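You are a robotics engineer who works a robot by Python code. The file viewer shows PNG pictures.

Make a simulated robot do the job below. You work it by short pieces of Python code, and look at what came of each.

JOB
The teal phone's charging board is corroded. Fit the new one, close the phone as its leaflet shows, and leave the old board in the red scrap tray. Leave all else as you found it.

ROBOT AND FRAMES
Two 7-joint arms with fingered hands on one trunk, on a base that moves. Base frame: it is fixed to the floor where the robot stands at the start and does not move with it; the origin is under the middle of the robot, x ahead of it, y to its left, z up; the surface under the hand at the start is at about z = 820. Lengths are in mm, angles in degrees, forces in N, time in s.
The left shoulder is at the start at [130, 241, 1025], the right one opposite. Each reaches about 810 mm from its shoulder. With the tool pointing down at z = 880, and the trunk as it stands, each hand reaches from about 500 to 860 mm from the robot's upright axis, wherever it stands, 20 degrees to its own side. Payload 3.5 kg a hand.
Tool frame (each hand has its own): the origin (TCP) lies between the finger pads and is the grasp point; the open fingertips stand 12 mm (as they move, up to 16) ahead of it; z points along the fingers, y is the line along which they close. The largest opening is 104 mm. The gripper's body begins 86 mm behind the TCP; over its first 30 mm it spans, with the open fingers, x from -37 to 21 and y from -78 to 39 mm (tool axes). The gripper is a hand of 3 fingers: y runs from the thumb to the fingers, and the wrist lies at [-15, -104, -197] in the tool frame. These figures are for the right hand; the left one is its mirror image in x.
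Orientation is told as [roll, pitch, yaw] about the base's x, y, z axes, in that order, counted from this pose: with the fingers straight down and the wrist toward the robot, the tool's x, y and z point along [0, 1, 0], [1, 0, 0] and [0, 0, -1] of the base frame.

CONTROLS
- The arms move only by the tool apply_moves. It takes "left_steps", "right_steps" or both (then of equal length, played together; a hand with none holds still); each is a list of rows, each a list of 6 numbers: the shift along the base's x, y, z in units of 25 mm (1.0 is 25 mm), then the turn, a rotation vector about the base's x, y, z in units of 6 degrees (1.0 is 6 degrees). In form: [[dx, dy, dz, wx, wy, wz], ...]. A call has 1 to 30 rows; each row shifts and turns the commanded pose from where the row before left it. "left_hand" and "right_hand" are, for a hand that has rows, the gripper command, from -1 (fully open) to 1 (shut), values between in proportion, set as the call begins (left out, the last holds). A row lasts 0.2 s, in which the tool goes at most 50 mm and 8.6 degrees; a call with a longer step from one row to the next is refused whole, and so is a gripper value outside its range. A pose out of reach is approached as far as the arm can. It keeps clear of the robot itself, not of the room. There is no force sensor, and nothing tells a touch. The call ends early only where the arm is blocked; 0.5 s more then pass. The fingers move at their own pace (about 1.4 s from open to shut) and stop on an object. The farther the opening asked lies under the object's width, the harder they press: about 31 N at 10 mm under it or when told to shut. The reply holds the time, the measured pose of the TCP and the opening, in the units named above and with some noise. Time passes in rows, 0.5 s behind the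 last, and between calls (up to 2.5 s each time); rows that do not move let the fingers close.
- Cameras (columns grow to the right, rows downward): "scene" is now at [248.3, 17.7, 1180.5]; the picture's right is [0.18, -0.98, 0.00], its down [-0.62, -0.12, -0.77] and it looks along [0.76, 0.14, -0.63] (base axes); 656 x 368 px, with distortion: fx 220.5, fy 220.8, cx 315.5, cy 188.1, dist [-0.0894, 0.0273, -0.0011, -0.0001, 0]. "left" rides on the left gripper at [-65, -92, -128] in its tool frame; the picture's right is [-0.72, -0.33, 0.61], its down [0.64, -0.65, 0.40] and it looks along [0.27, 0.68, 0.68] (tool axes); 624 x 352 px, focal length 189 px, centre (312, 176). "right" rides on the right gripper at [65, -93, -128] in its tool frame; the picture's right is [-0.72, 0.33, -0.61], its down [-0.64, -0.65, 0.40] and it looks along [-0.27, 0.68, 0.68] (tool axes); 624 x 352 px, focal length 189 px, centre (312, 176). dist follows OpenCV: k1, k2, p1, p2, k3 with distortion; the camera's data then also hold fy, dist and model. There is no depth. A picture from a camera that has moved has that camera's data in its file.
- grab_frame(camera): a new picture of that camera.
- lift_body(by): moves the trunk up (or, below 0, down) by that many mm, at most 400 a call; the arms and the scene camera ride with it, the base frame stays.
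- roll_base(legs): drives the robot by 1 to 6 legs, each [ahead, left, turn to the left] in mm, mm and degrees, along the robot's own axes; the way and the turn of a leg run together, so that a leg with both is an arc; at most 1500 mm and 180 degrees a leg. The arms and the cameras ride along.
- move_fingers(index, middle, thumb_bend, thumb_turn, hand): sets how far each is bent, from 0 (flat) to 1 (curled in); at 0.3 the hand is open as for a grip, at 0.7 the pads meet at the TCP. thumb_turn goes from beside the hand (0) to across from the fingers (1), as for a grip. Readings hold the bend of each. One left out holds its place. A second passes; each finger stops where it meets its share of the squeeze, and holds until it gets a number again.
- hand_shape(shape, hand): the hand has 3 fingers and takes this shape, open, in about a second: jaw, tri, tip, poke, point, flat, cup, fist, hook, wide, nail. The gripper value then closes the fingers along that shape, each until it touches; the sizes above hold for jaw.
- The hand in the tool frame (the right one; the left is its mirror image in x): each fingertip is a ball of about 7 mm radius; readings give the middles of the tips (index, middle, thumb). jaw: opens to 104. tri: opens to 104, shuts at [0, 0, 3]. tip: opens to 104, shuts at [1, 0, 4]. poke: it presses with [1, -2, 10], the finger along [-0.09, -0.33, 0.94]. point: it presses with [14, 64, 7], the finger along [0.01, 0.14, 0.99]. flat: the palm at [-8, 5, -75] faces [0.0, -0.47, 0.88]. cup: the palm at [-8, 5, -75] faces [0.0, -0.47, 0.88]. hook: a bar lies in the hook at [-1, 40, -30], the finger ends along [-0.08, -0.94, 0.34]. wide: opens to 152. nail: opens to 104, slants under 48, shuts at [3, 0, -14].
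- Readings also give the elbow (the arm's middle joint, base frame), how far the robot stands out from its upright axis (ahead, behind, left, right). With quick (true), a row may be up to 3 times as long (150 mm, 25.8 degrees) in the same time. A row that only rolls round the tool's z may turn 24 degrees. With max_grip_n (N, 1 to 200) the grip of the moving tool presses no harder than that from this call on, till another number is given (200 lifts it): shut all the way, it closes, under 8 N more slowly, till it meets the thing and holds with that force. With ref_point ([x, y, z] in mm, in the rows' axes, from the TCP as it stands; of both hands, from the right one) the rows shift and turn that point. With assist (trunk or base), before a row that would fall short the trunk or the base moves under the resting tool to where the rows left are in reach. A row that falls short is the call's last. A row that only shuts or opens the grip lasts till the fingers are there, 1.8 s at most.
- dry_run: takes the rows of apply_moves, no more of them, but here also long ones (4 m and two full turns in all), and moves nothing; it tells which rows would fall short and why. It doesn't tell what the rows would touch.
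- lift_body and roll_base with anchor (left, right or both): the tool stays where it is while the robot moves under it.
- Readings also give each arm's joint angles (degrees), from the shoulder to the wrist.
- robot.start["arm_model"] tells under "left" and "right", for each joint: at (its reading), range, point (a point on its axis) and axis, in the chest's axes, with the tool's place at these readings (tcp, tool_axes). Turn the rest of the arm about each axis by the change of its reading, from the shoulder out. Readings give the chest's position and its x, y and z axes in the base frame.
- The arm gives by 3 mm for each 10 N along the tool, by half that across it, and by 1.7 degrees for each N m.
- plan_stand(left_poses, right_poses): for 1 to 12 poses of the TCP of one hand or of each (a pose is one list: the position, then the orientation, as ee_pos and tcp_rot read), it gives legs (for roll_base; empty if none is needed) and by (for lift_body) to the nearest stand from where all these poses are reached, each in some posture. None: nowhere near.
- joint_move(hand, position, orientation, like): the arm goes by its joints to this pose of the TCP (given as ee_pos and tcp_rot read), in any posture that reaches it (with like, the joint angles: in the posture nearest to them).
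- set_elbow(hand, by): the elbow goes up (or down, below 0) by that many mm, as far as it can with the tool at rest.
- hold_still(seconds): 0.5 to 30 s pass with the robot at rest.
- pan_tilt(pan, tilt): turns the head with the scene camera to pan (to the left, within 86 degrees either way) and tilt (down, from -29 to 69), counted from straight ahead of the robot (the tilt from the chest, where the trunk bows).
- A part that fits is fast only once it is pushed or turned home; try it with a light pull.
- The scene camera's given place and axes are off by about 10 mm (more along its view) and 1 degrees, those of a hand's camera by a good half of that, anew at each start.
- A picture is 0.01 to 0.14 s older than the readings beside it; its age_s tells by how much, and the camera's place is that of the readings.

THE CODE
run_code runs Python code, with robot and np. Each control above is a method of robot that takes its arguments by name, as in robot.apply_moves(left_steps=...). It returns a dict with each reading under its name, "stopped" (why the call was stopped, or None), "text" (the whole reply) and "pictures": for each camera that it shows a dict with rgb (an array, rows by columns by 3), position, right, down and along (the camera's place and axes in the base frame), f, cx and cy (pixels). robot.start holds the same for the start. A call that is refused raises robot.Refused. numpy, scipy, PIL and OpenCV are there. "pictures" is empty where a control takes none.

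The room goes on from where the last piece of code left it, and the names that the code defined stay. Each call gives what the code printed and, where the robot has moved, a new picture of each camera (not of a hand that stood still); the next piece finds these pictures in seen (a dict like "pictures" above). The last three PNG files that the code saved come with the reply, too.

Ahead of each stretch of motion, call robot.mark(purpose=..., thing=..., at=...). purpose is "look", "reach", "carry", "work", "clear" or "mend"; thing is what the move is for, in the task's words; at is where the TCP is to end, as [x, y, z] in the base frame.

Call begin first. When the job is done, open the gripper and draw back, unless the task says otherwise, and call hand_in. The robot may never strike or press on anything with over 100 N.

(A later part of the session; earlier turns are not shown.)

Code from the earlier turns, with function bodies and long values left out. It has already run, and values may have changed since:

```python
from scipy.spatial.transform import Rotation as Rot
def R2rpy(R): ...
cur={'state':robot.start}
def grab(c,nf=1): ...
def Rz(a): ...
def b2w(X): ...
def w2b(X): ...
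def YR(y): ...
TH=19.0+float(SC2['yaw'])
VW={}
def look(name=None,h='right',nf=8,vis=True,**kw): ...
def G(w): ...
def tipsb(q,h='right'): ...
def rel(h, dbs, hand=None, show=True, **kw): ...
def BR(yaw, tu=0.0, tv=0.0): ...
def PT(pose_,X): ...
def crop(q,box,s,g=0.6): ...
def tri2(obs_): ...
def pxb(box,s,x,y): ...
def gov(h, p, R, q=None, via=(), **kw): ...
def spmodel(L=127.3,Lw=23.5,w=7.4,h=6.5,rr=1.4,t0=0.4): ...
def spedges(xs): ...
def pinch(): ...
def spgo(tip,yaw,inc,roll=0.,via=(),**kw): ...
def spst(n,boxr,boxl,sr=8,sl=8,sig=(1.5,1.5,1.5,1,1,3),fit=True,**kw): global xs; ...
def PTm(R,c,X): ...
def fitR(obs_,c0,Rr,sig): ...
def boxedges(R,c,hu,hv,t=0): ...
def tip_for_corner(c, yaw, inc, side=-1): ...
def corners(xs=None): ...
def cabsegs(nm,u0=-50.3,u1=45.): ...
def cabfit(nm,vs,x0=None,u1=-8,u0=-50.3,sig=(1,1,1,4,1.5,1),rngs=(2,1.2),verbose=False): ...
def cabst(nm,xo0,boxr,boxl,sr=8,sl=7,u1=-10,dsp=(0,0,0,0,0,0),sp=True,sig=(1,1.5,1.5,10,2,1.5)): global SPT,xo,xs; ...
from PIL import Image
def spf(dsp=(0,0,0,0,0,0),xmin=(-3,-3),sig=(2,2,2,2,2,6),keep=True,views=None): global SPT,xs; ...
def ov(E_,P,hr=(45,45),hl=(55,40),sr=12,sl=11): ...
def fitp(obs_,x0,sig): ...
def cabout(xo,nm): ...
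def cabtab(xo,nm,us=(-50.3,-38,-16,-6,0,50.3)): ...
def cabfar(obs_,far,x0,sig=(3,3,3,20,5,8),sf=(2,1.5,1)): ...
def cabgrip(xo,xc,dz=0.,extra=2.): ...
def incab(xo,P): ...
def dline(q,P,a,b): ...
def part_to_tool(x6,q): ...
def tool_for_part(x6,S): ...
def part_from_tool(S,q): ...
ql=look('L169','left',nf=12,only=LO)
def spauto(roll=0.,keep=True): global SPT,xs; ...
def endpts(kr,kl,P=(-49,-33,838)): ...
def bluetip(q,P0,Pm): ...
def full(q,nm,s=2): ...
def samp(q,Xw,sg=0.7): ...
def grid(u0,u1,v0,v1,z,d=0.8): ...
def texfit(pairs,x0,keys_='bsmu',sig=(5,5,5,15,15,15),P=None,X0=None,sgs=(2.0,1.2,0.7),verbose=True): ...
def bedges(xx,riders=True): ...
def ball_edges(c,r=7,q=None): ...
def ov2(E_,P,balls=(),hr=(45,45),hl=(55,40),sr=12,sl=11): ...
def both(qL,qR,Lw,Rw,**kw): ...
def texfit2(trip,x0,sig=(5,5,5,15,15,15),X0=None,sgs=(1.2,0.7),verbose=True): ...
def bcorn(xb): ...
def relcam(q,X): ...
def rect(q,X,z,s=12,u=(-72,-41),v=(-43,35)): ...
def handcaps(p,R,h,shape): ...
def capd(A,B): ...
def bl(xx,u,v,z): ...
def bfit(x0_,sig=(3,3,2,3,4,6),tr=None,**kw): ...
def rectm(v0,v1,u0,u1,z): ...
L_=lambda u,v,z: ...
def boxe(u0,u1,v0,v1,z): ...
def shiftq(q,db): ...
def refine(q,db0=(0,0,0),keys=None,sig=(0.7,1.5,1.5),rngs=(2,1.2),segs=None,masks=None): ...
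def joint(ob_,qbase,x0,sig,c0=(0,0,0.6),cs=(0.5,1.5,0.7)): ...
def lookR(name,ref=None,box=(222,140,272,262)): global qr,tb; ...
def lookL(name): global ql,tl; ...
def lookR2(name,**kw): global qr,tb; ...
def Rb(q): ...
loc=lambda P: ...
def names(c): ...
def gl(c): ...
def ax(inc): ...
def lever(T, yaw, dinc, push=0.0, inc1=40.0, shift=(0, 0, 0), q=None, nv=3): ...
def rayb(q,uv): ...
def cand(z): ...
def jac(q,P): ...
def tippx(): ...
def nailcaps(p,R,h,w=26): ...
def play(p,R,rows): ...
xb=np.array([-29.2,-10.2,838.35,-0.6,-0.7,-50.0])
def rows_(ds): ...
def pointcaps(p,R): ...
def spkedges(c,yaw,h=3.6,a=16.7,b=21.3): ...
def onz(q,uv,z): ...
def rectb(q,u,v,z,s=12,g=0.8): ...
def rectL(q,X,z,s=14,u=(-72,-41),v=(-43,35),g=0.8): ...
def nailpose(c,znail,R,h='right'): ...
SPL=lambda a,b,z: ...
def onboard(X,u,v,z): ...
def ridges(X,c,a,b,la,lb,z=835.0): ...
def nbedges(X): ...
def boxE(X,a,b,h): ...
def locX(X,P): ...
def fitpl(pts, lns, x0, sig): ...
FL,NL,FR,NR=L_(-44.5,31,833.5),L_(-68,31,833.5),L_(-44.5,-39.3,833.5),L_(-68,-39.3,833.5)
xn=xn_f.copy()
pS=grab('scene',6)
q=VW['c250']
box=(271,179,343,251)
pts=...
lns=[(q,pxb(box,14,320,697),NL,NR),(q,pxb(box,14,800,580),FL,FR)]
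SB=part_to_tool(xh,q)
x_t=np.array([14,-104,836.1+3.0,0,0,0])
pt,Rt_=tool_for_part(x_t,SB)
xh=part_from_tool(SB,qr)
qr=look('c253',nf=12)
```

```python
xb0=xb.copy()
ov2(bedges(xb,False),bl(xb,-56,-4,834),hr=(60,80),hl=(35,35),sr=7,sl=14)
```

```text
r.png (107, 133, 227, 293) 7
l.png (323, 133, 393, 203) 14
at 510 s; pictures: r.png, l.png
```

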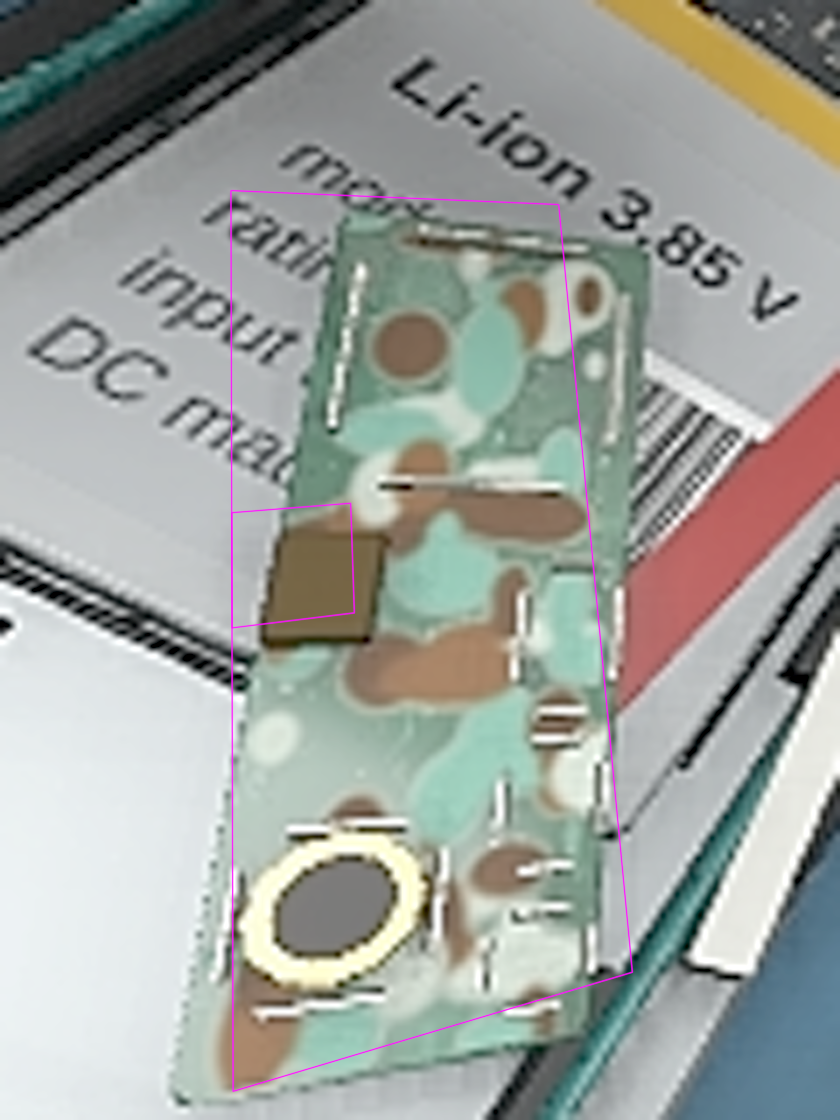

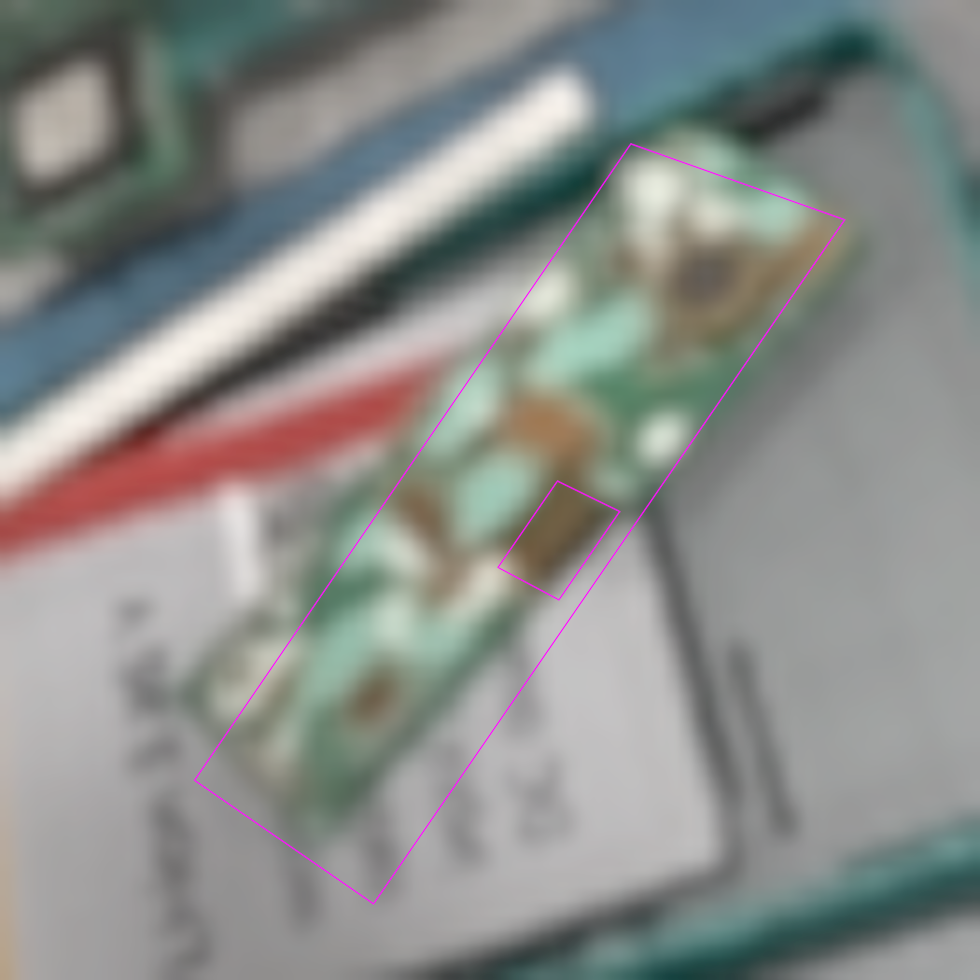

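```python
br=(107,133,227,293);bx=(323,133,393,203)
pts=[(qr,pxb(br,7,340,210),NL),(qr,pxb(br,7,655,245),FL),(qr,pxb(br,7,585,1035),FR),(qr,pxb(br,7,172,1103),NR),(ql,pxb(bx,14,322,840),NL),(ql,pxb(bx,14,172,692),FL),(ql,pxb(bx,14,868,228),NR),(ql,pxb(bx,14,672,122),FR)]
xb=fitpl(pts,[],xb,(8,8,2,3,3,15))
print([bl(xb,*c).round(1).tolist() for c in [(-68,31,833.5),(-44.5,31,833.5),(-44.5,-39.3,833.5),(-68,-39.3,833.5),(-61.25,-28.2,837.1)]])
mo,e=tri2([(qr,pxb(br,7,335,906)),(ql,pxb(bx,14,707,275))]);print('motor',mo,e,locX(xb,mo))
ov2(nbedges(xb),bl(xb,-56,-4,834),hr=(60,80),hl=(35,35),sr=7,sl=14)
```

```text
fit [-28.89 -12.81 838.49  -0.97  -2.61 -58.74] res [ 1.  -0.6 -0.7 -0.   0.6 -0.1 -0.2  0.8 -0.2  1.1 -0.3  0.9  0.4  0.1  0.4 -0.4]
[[-4.5, 14.7, 837.4], [7.7, -5.3, 838.5], [-52.4, -41.8, 839.7], [-64.6, -21.7, 838.6], [-51.6, -21.6, 842.3]]
motor [-51.58 -21.77 842.49] [0.11, 0.11] [-61.03 -28.26 837.28]
r.png (112, 136, 232, 296) 7
l.png (322, 131, 392, 201) 14
at 510 s; pictures: r.png, l.png
```

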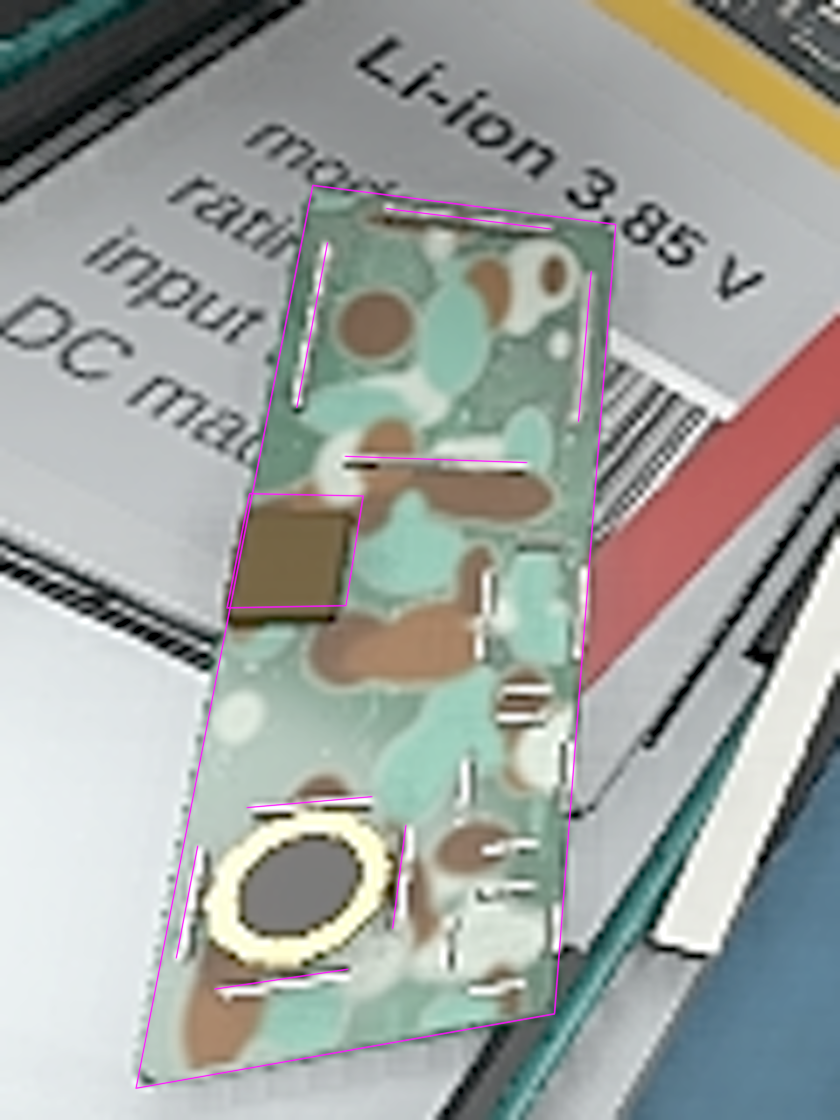

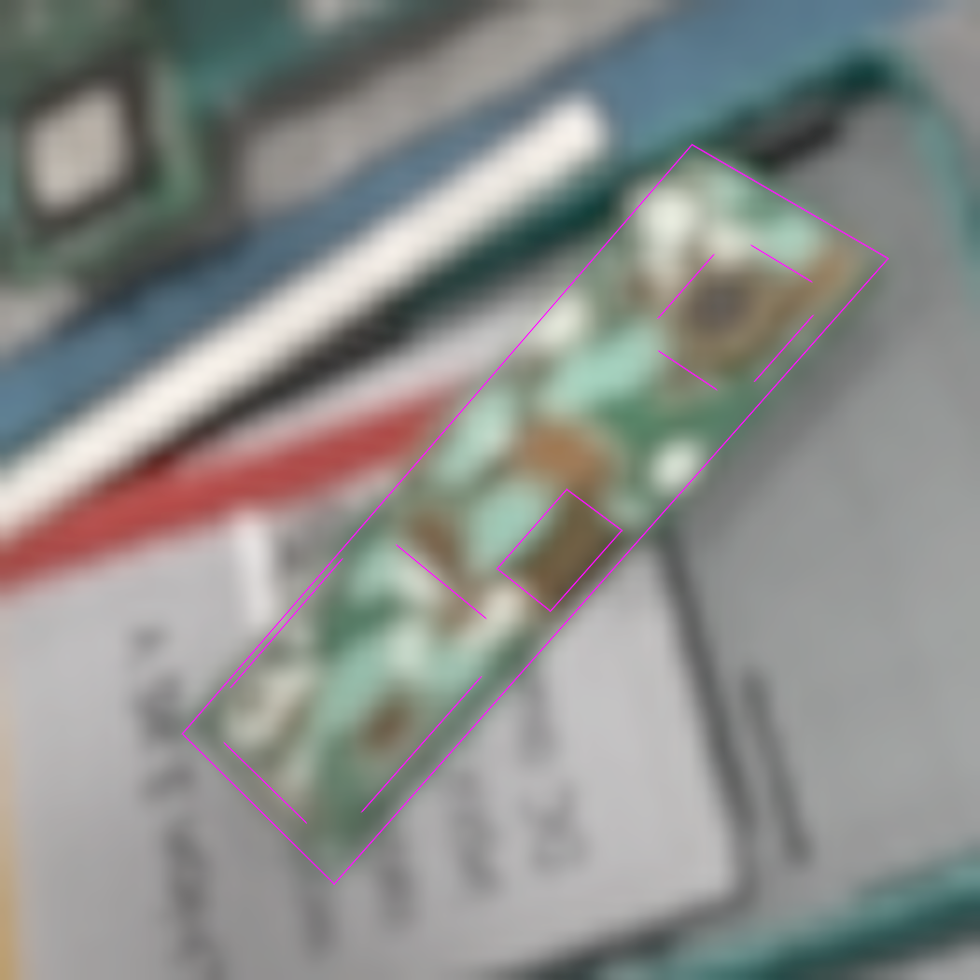

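```python
MO=np.array([-51.6,-21.7,842.4])
def nailR(yaw,pitch=0.,roll=0.): return Rz(TH+yaw)@Rot.from_euler('xy',[roll,pitch],degrees=True).as_matrix()@Rz(-TH)@BR(0)
Rm=nailR(-6,-1.0);print(R2rpy(Rz(-TH)@Rm))
pt=b2w(MO+[0,0,4.6+5.5])-Rm@np.array([2.5,-0.3,-14.6])
print(capd(nailcaps(pt,Rm,'right',15),nailcaps(ql['tcp'],ql['Rt'],'left',26)))
r=gov('right',pt,Rm,q=qr,via=[(pt+Rz(TH)@np.array([15,-20,16.]),Rm)],vmax=14,wmax=5,hand=G(15),mark=('reach','vibration motor'))
qr=look('c254',nf=12);lookL('L254');tb=tipsb(qr);print(tb.round(1),cur['state']['right_fingertips'])
def circE(c,r=5.,X=None,n_=16):
    P=np.array([(r*np.cos(a),r*np.sin(a),0) for a in np.linspace(0,2*np.pi,n_+1)]);P=PT(np.array([*c,*(X[3:] if X is not None else (0,0,0))]),P);return [(P[i],P[i+1]) for i in range(n_)]
ov2(circE(MO),MO+[0,0,3],balls=[tb[0],tb[2]],hr=(40,40),hl=(35,28),sr=13,sl=16)
```

```text
[ 0. -1. -6.]
(np.float64(24.2), 2, 1)
t 512.0 [-51.8  -23.96 837.6 ] [-0.1, -1.0, 13.5] w 14.1 [[2.6, 14.3, -14.0], [-7.6, -3.9, -48.2], [2.6, -15.0, -15.7]] [0.73, 0.93, 0.5, 1.0]
   lines 111 patches ['lab', 'lab2', 'scrNL', 'tph_fr', 'tph_fl', 'tph_nr', 'blue', 'red', 'dark', 'pcb', 'bLi', 'binp'] ph [0.48 0.36 0.04] sd [0.09 0.11 0.1 ]
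look c254 tcp(b) [-52.28 -24.47 837.67] rpy [-0.08 -1.12 -5.68] | cam [-52.4  -23.48 836.67] | read [-51.8  -23.96 837.6 ] d [ 0.3  -1.04  0.95  0.01 -0.04  0.08]
   lines 72 patches ['lab', 'scrNL', 'tph_nr', 'blue', 'pcb', 'bLi', 'binp', 'byel'] ph [0.59 0.15 0.04] sd [0.22 0.22 0.32]
look L254 tcp(b) [ -5.52  59.28 903.17] rpy [ -0.09  -0.03 -69.7 ] | cam [ -3.73  59.81 902.05] | read [ -6.82  60.53 901.9 ] d [-1.56 -1.24  1.12 -0.02  0.01  0.1 ]
[[-38.1 -23.3 851.9]
 [-57.8 -31.5 885.8]
 [-67.2 -20.3 853.1]] [[2.6, 14.3, -14.0], [-7.6, -3.9, -48.2], [2.6, -15.0, -15.7]]
r.png (265, 175, 345, 255) 13
l.png (337, 122, 407, 178) 16
at 512 s; pictures: scene, right, r.png, l.png
```

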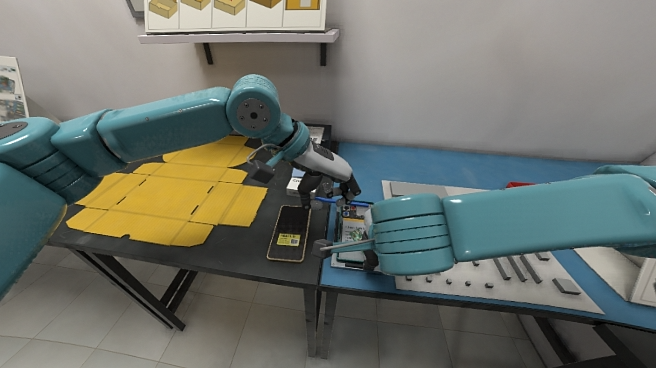

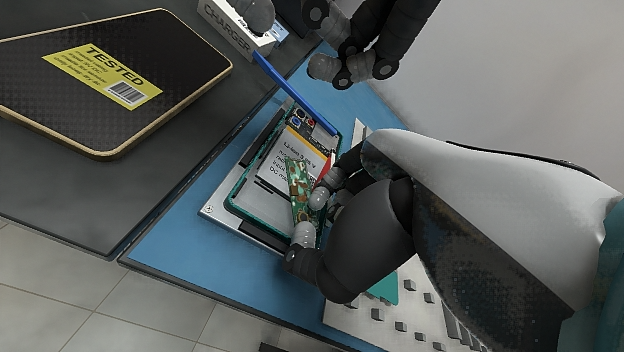

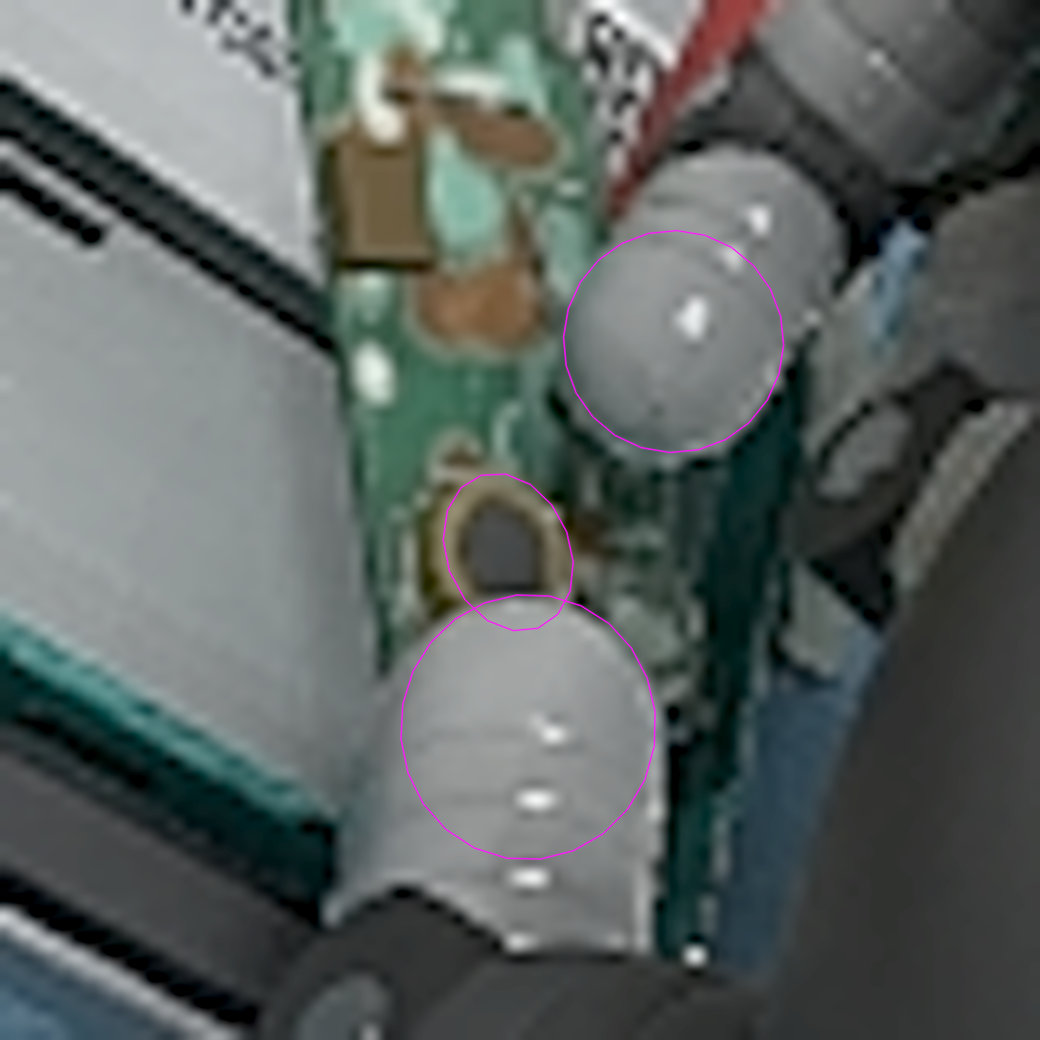

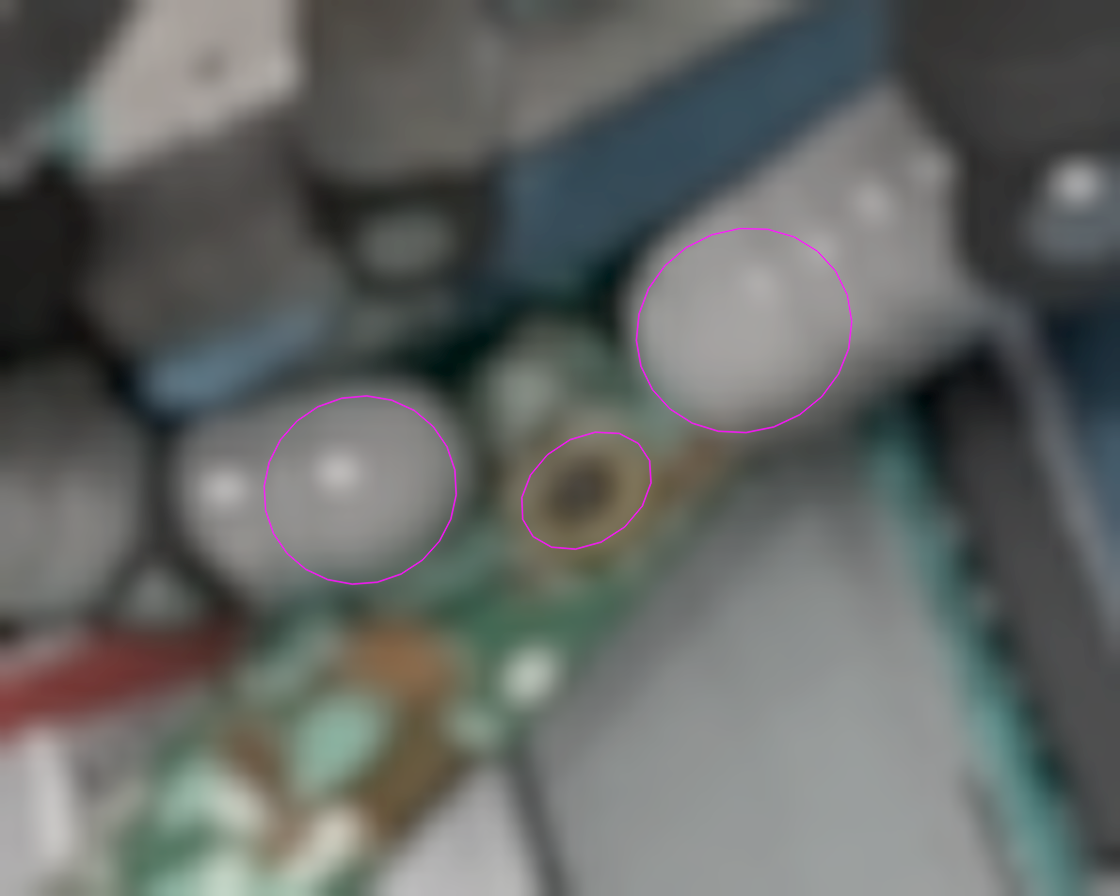

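```python
robot.mark(purpose='reach',thing='vibration motor',at=[float(x) for x in qr['tcp']+Rz(TH)@np.array([1.1,0.1,-5.4])])
rel('right',[(0.6,0.1,-2.2),(0.4,0,-1.9),(0.1,0,-1.3)],show=False)
qr=look('c255',nf=12);lookL('L255');tb=tipsb(qr);print(tb.round(1),cur['state']['right_fingertips'])
ov2(circE(MO),MO+[0,0,3],balls=[tb[0],tb[2]],hr=(40,40),hl=(35,28),sr=13,sl=16)
```

```text
lines 115 patches ['lab', 'lab2', 'scrNL', 'tph_fr', 'tph_nr', 'blue', 'red', 'dark', 'pcb', 'bLi', 'binp'] ph [0.64 0.37 0.07] sd [0.1  0.11 0.09]
look c255 tcp(b) [-50.33 -24.76 833.34] rpy [-0.   -1.15 -5.66] | cam [-50.07 -24.79 833.38] | read [-50.33 -25.22 832.  ] d [-0.31 -0.08 -0.07 -0.04 -0.    0.06]
   lines 69 patches ['lab', 'scrNL', 'scrNR', 'tph_nr', 'blue', 'pcb', 'bLi', 'binp', 'byel'] ph [0.49 0.1  0.04] sd [0.22 0.21 0.32]
look L255 tcp(b) [ -5.44  59.17 903.41] rpy [ -0.07  -0.06 -69.73] | cam [ -3.71  59.66 902.31] | read [ -6.76  60.41 902.2 ] d [-1.51 -1.12  1.09 -0.02  0.    0.08]
[[-36.1 -23.6 847.6]
 [-55.9 -31.8 881.5]
 [-65.3 -20.7 848.7]] [[2.6, 14.3, -14.0], [-7.6, -3.9, -48.2], [2.6, -15.0, -15.7]]
r.png (268, 176, 348, 256) 13
l.png (337, 123, 407, 179) 16
at 513 s; pictures: scene, right, r.png, l.png
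```

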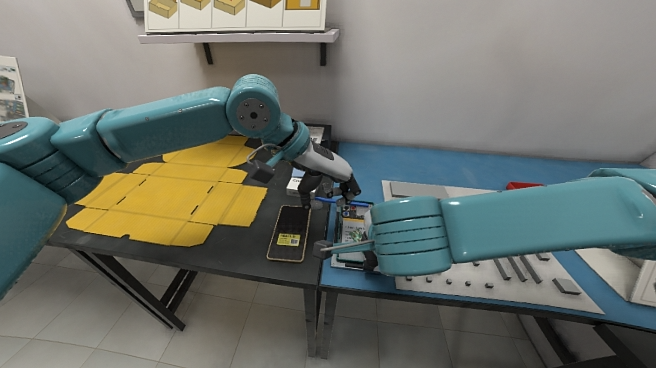

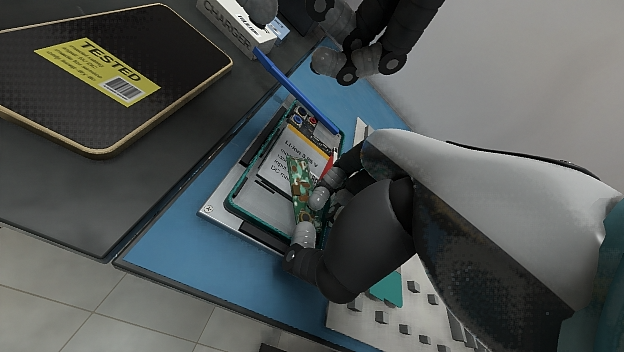

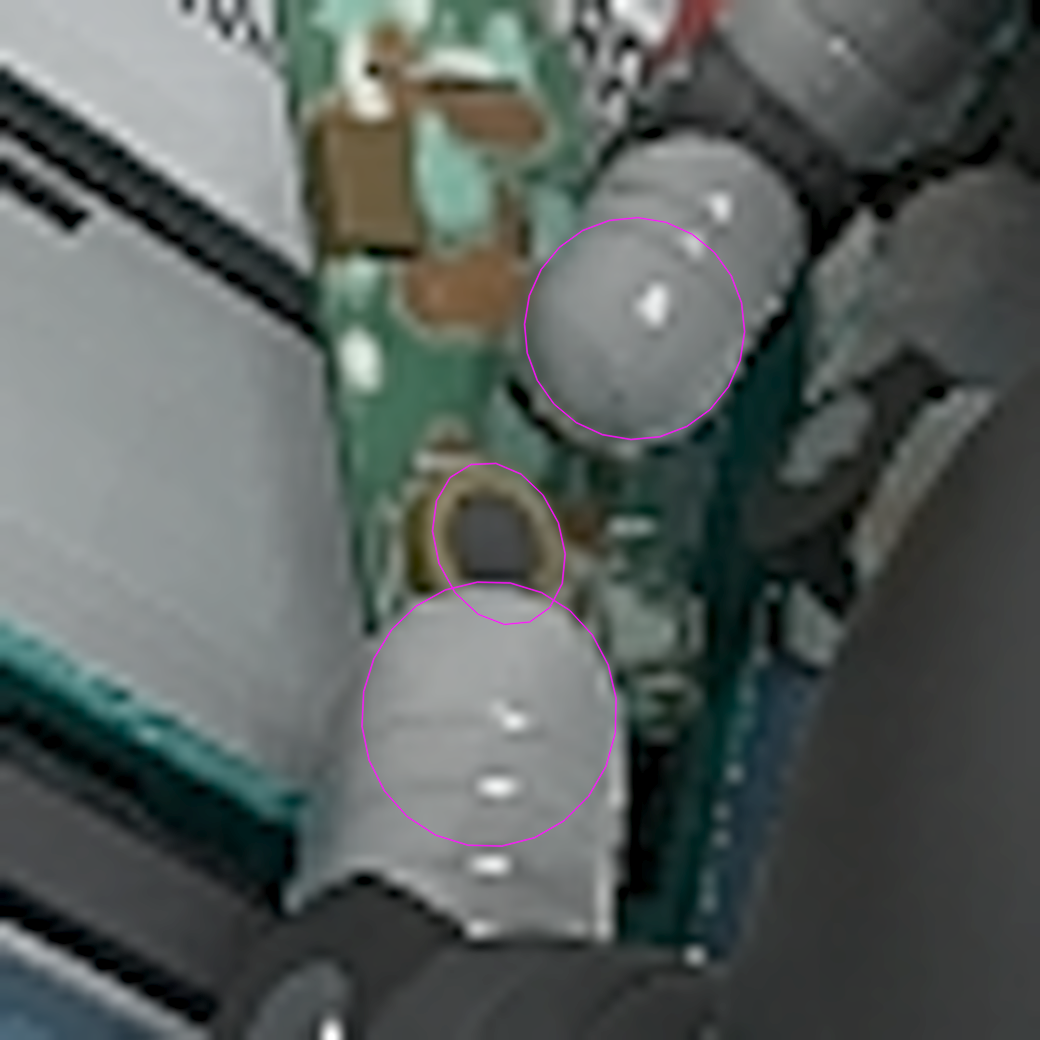

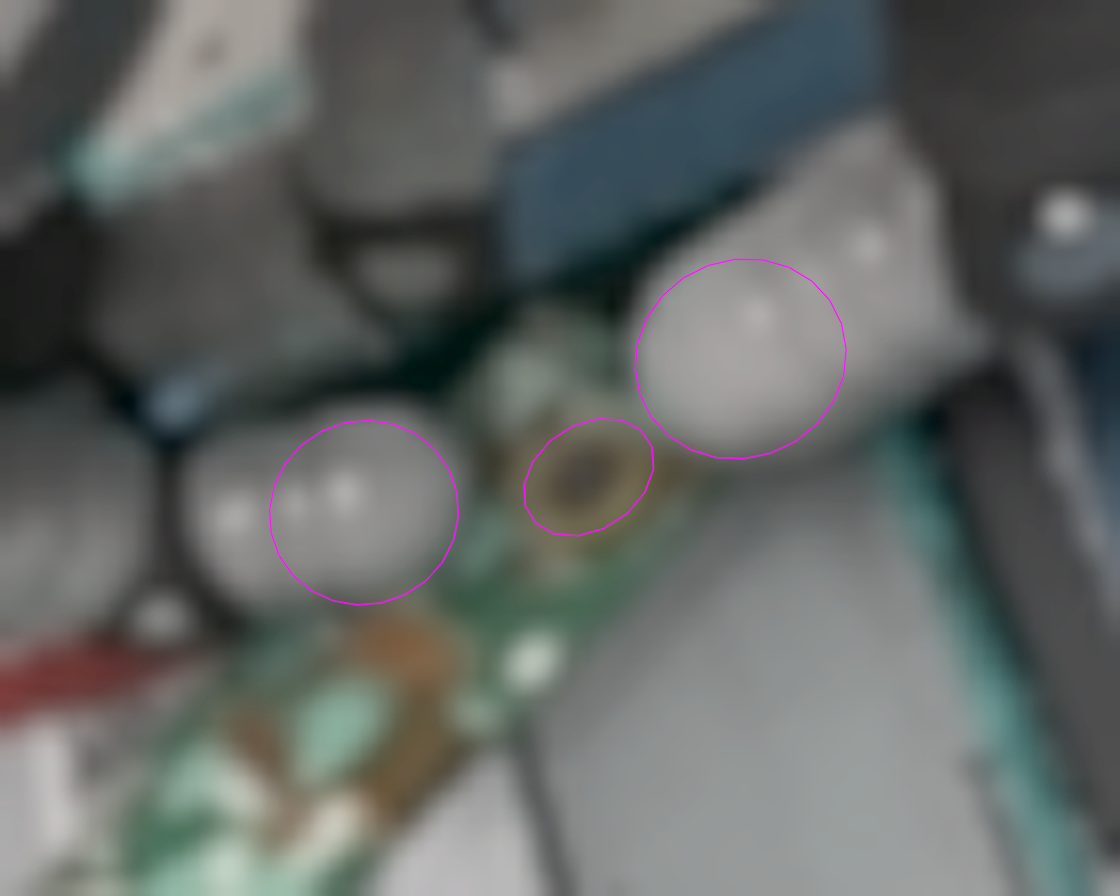

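```python
ref=[float(x) for x in qr['Rt']@np.array([2.6,0,-7.3])]
rel('right',[(-0.6,0.4,-1.3,0,-1.2,0)],ref_point=ref,show=False)
rel('right',[(0,0,0)]*2,hand=1,max_grip_n=4)
qr=look('c256',nf=12);lookL('L256');tb=tipsb(qr);print(tb.round(1),np.linalg.norm(tb[0]-tb[2]))
ov2(circE(MO),MO+[0,0,3],balls=[tb[0],tb[2]],hr=(40,40),hl=(35,28),sr=13,sl=16)
```

```text
t 515.1 stop None [-51.73 -23.77 831.6 ] [0.3, -2.1, 13.6] w 3.5 [[3.6, 7.3, -13.3], [-7.9, -4.4, -52.7], [1.1, -12.8, -14.5]]
   lines 112 patches ['lab', 'lab2', 'scrNL', 'tph_fr', 'tph_nr', 'blue', 'red', 'dark', 'pcb', 'bLi'] ph [0.56 0.35 0.06] sd [0.1  0.11 0.09]
look c256 tcp(b) [-51.6  -24.68 832.47] rpy [ 0.25 -2.06 -5.66] | cam [-50.88 -23.67 831.88] | read [-51.73 -23.77 831.6 ] d [-0.34 -1.25  0.62  0.01  0.01  0.03]
   lines 64 patches ['lab', 'scrNL', 'tph_nr', 'blue', 'pcb', 'bLi', 'bmod', 'byel'] ph [0.56 0.15 0.04] sd [0.22 0.19 0.3 ]
look L256 tcp(b) [ -5.46  59.26 903.47] rpy [ -0.08  -0.06 -69.72] | cam [ -3.69  59.76 902.3 ] | read [ -6.73  60.5  902.1 ] d [-1.55 -1.16  1.16 -0.02 -0.    0.09]
[[-44.5 -21.8 846. ]
 [-58.7 -32.1 884.9]
 [-64.7 -22.3 846.5]] 20.290391814846775
r.png (269, 174, 349, 254) 13
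l.png (337, 123, 407, 179) 16
at 515 s; pictures: scene, right, r.png, l.png
```

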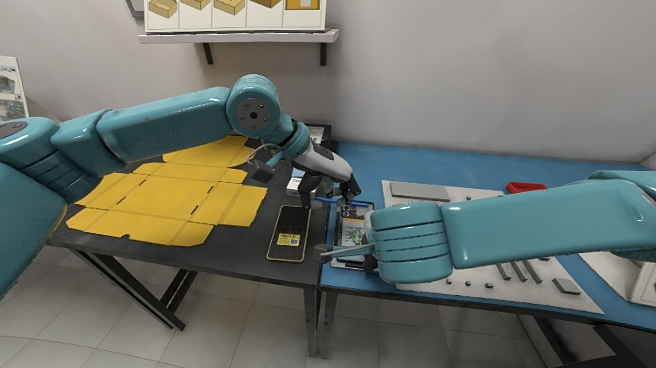

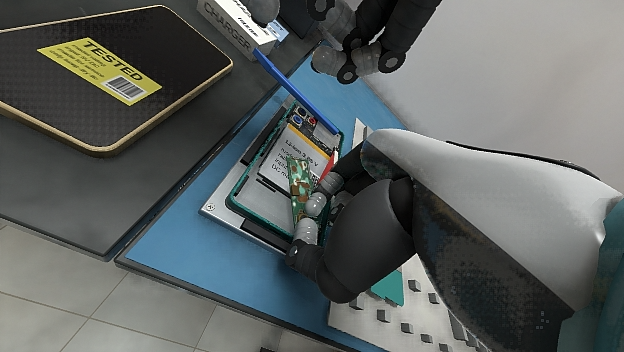

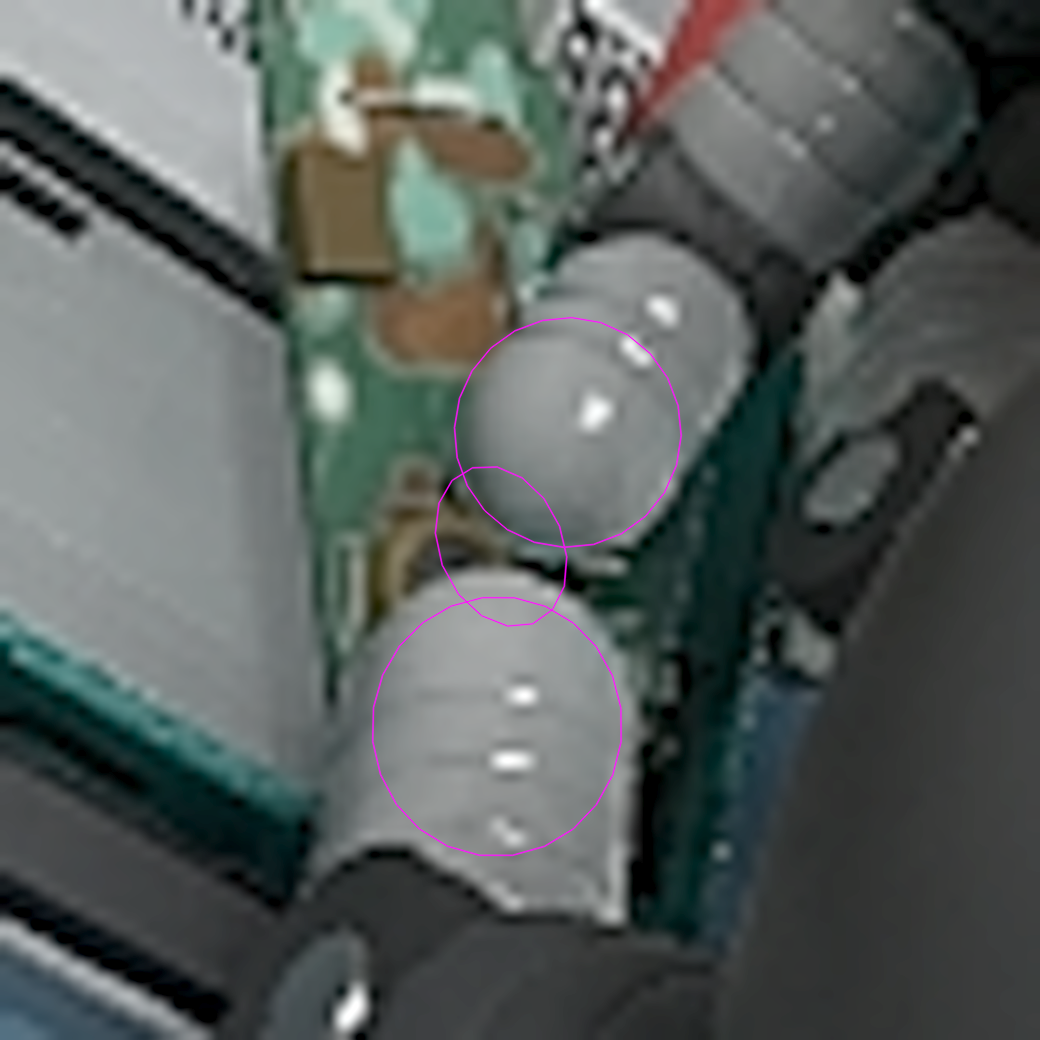

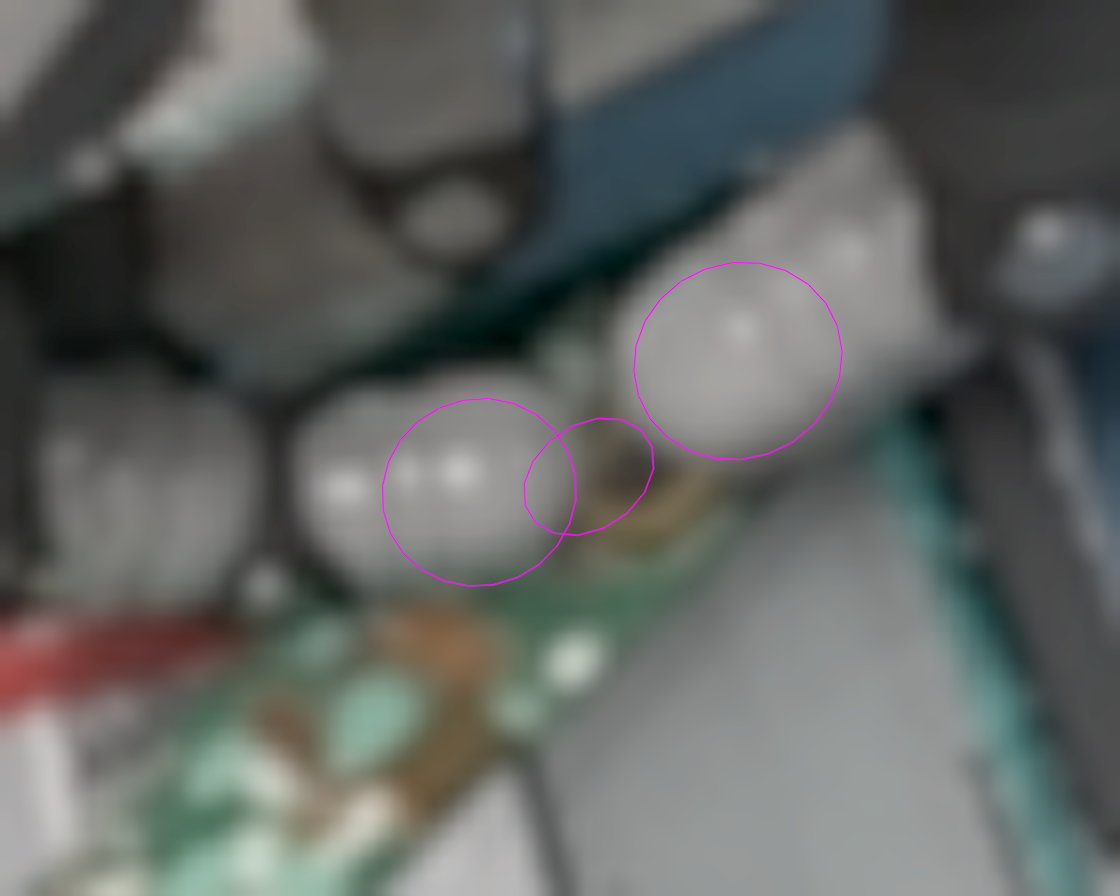

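```python
robot.mark(purpose='carry',thing='vibration motor',at=[float(x) for x in qr['tcp']+np.array([0,0,9.])])
rel('right',[(0,0,1.5),(0,0,2),(0,0,2.5),(0,0,3)])
qr=look('c257',nf=12);lookL('L257');tb=tipsb(qr);print(tb.round(1),np.linalg.norm(tb[0]-tb[2]))
ov2([],MO+[0,0,6],balls=[tb[0],tb[2]],hr=(40,40),hl=(35,28),sr=13,sl=16)
```

```text
t 516.2 stop None [-51.1 -24.1 840.2] [0.3, -2.1, 13.6] w 3.1 [[3.6, 7.3, -13.3], [-8.5, -3.9, -55.6], [1.1, -12.8, -14.5]]
   lines 107 patches ['lab', 'lab2', 'scrNL', 'tph_fr', 'tph_fl', 'tph_nr', 'blue', 'red', 'dark', 'pcb', 'bLi'] ph [0.52 0.36 0.06] sd [0.1 0.1 0.1]
look c257 tcp(b) [-51.11 -24.31 840.86] rpy [ 0.23 -2.11 -5.66] | cam [-50.54 -23.35 840.53] | read [-51.1 -24.1 840.2] d [-0.12 -1.06  0.39  0.02  0.03 -0.05]
   lines 67 patches ['lab', 'scrNL', 'tph_nr', 'blue', 'pcb', 'bLi', 'byel'] ph [0.28 0.11 0.04] sd [0.22 0.22 0.33]
look L257 tcp(b) [ -5.42  59.12 903.18] rpy [ -0.08  -0.06 -69.74] | cam [ -3.79  59.79 902.3 ] | read [ -6.82  60.53 902.2 ] d [-1.36 -1.23  0.87 -0.03  0.    0.07]
[[-44.  -21.5 854.4]
 [-57.9 -32.4 896.2]
 [-64.3 -22.  854.9]] 20.29039181484676
r.png (265, 177, 345, 257) 13
l.png (336, 121, 406, 177) 16
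at 516 s; pictures: scene, right, r.png, l.png
```

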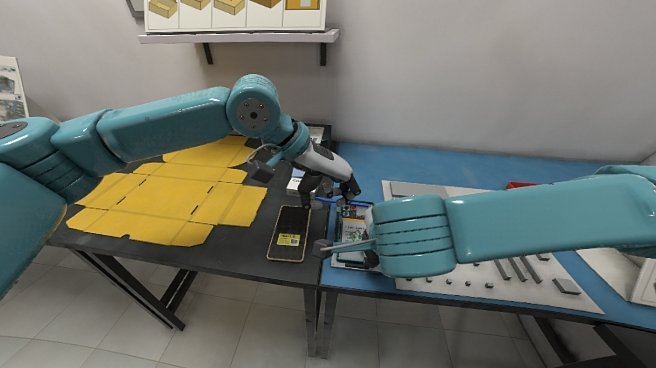

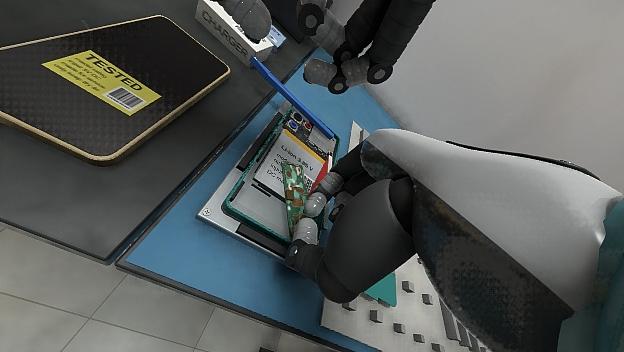

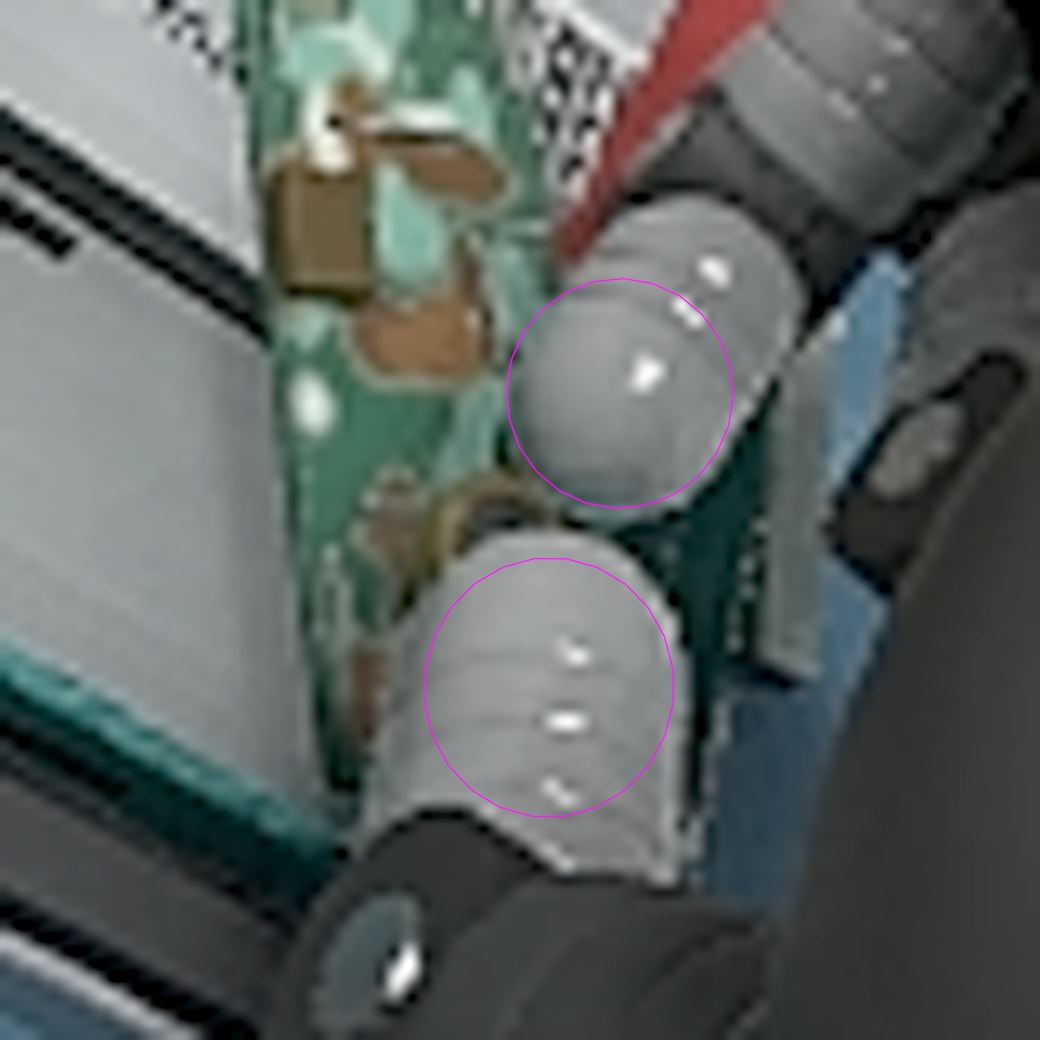

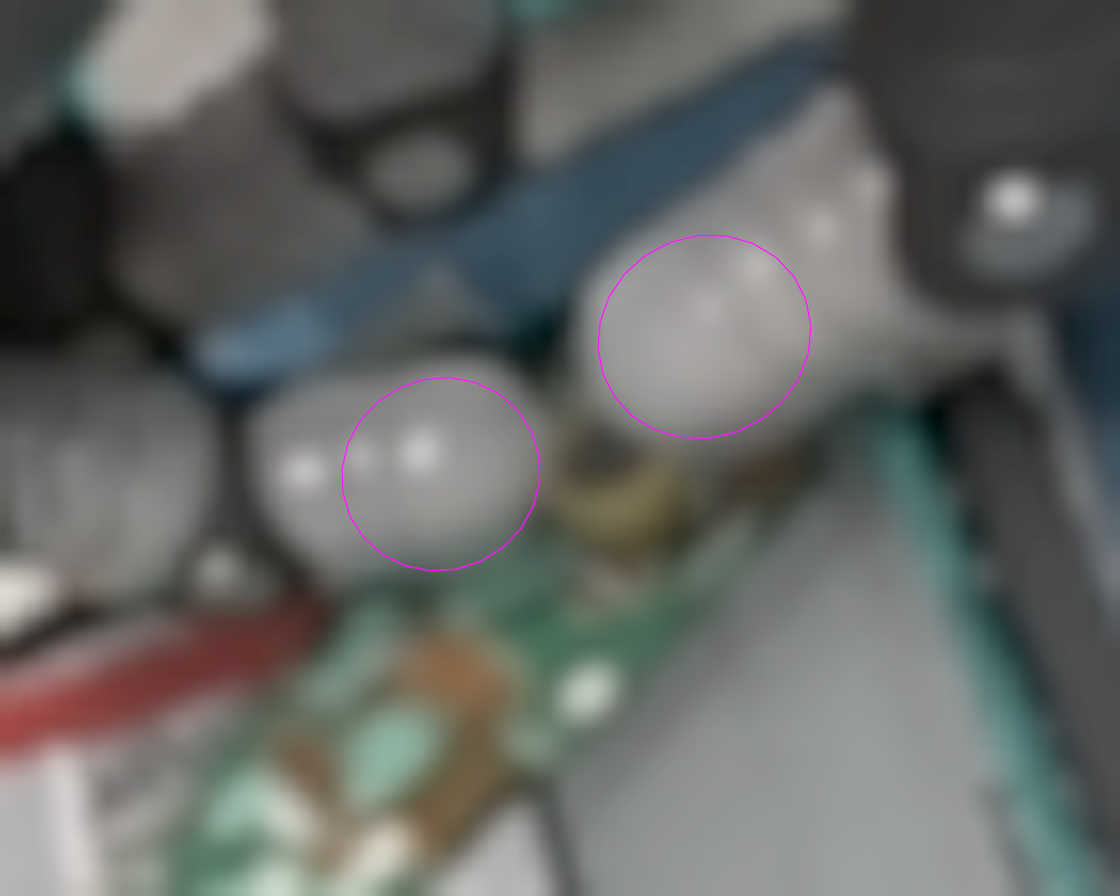

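```python
br=(265,177,345,257);bx=(336,121,406,177)
mo,e=tri2([(qr,pxb(br,13,503,548)),(ql,pxb(bx,16,603,447))]);print(mo,e,onz(qr,pxb(br,13,503,548),850.6))
m_=onz(qr,pxb(br,13,503,548),850.6)
E_=circE(m_)+circE(m_,3.0)+circE(m_-[0,0,3.6])
ov2(E_,m_,hr=(16,16),hl=(16,16),sr=28,sl=28)
```

```text
[-55.07 -19.5  850.71] [0.61, 0.61] [-55.49 -18.94 850.6 ]
r.png (287, 202, 319, 234) 28
l.png (358, 133, 390, 165) 28
at 516 s; pictures: r.png, l.png
```

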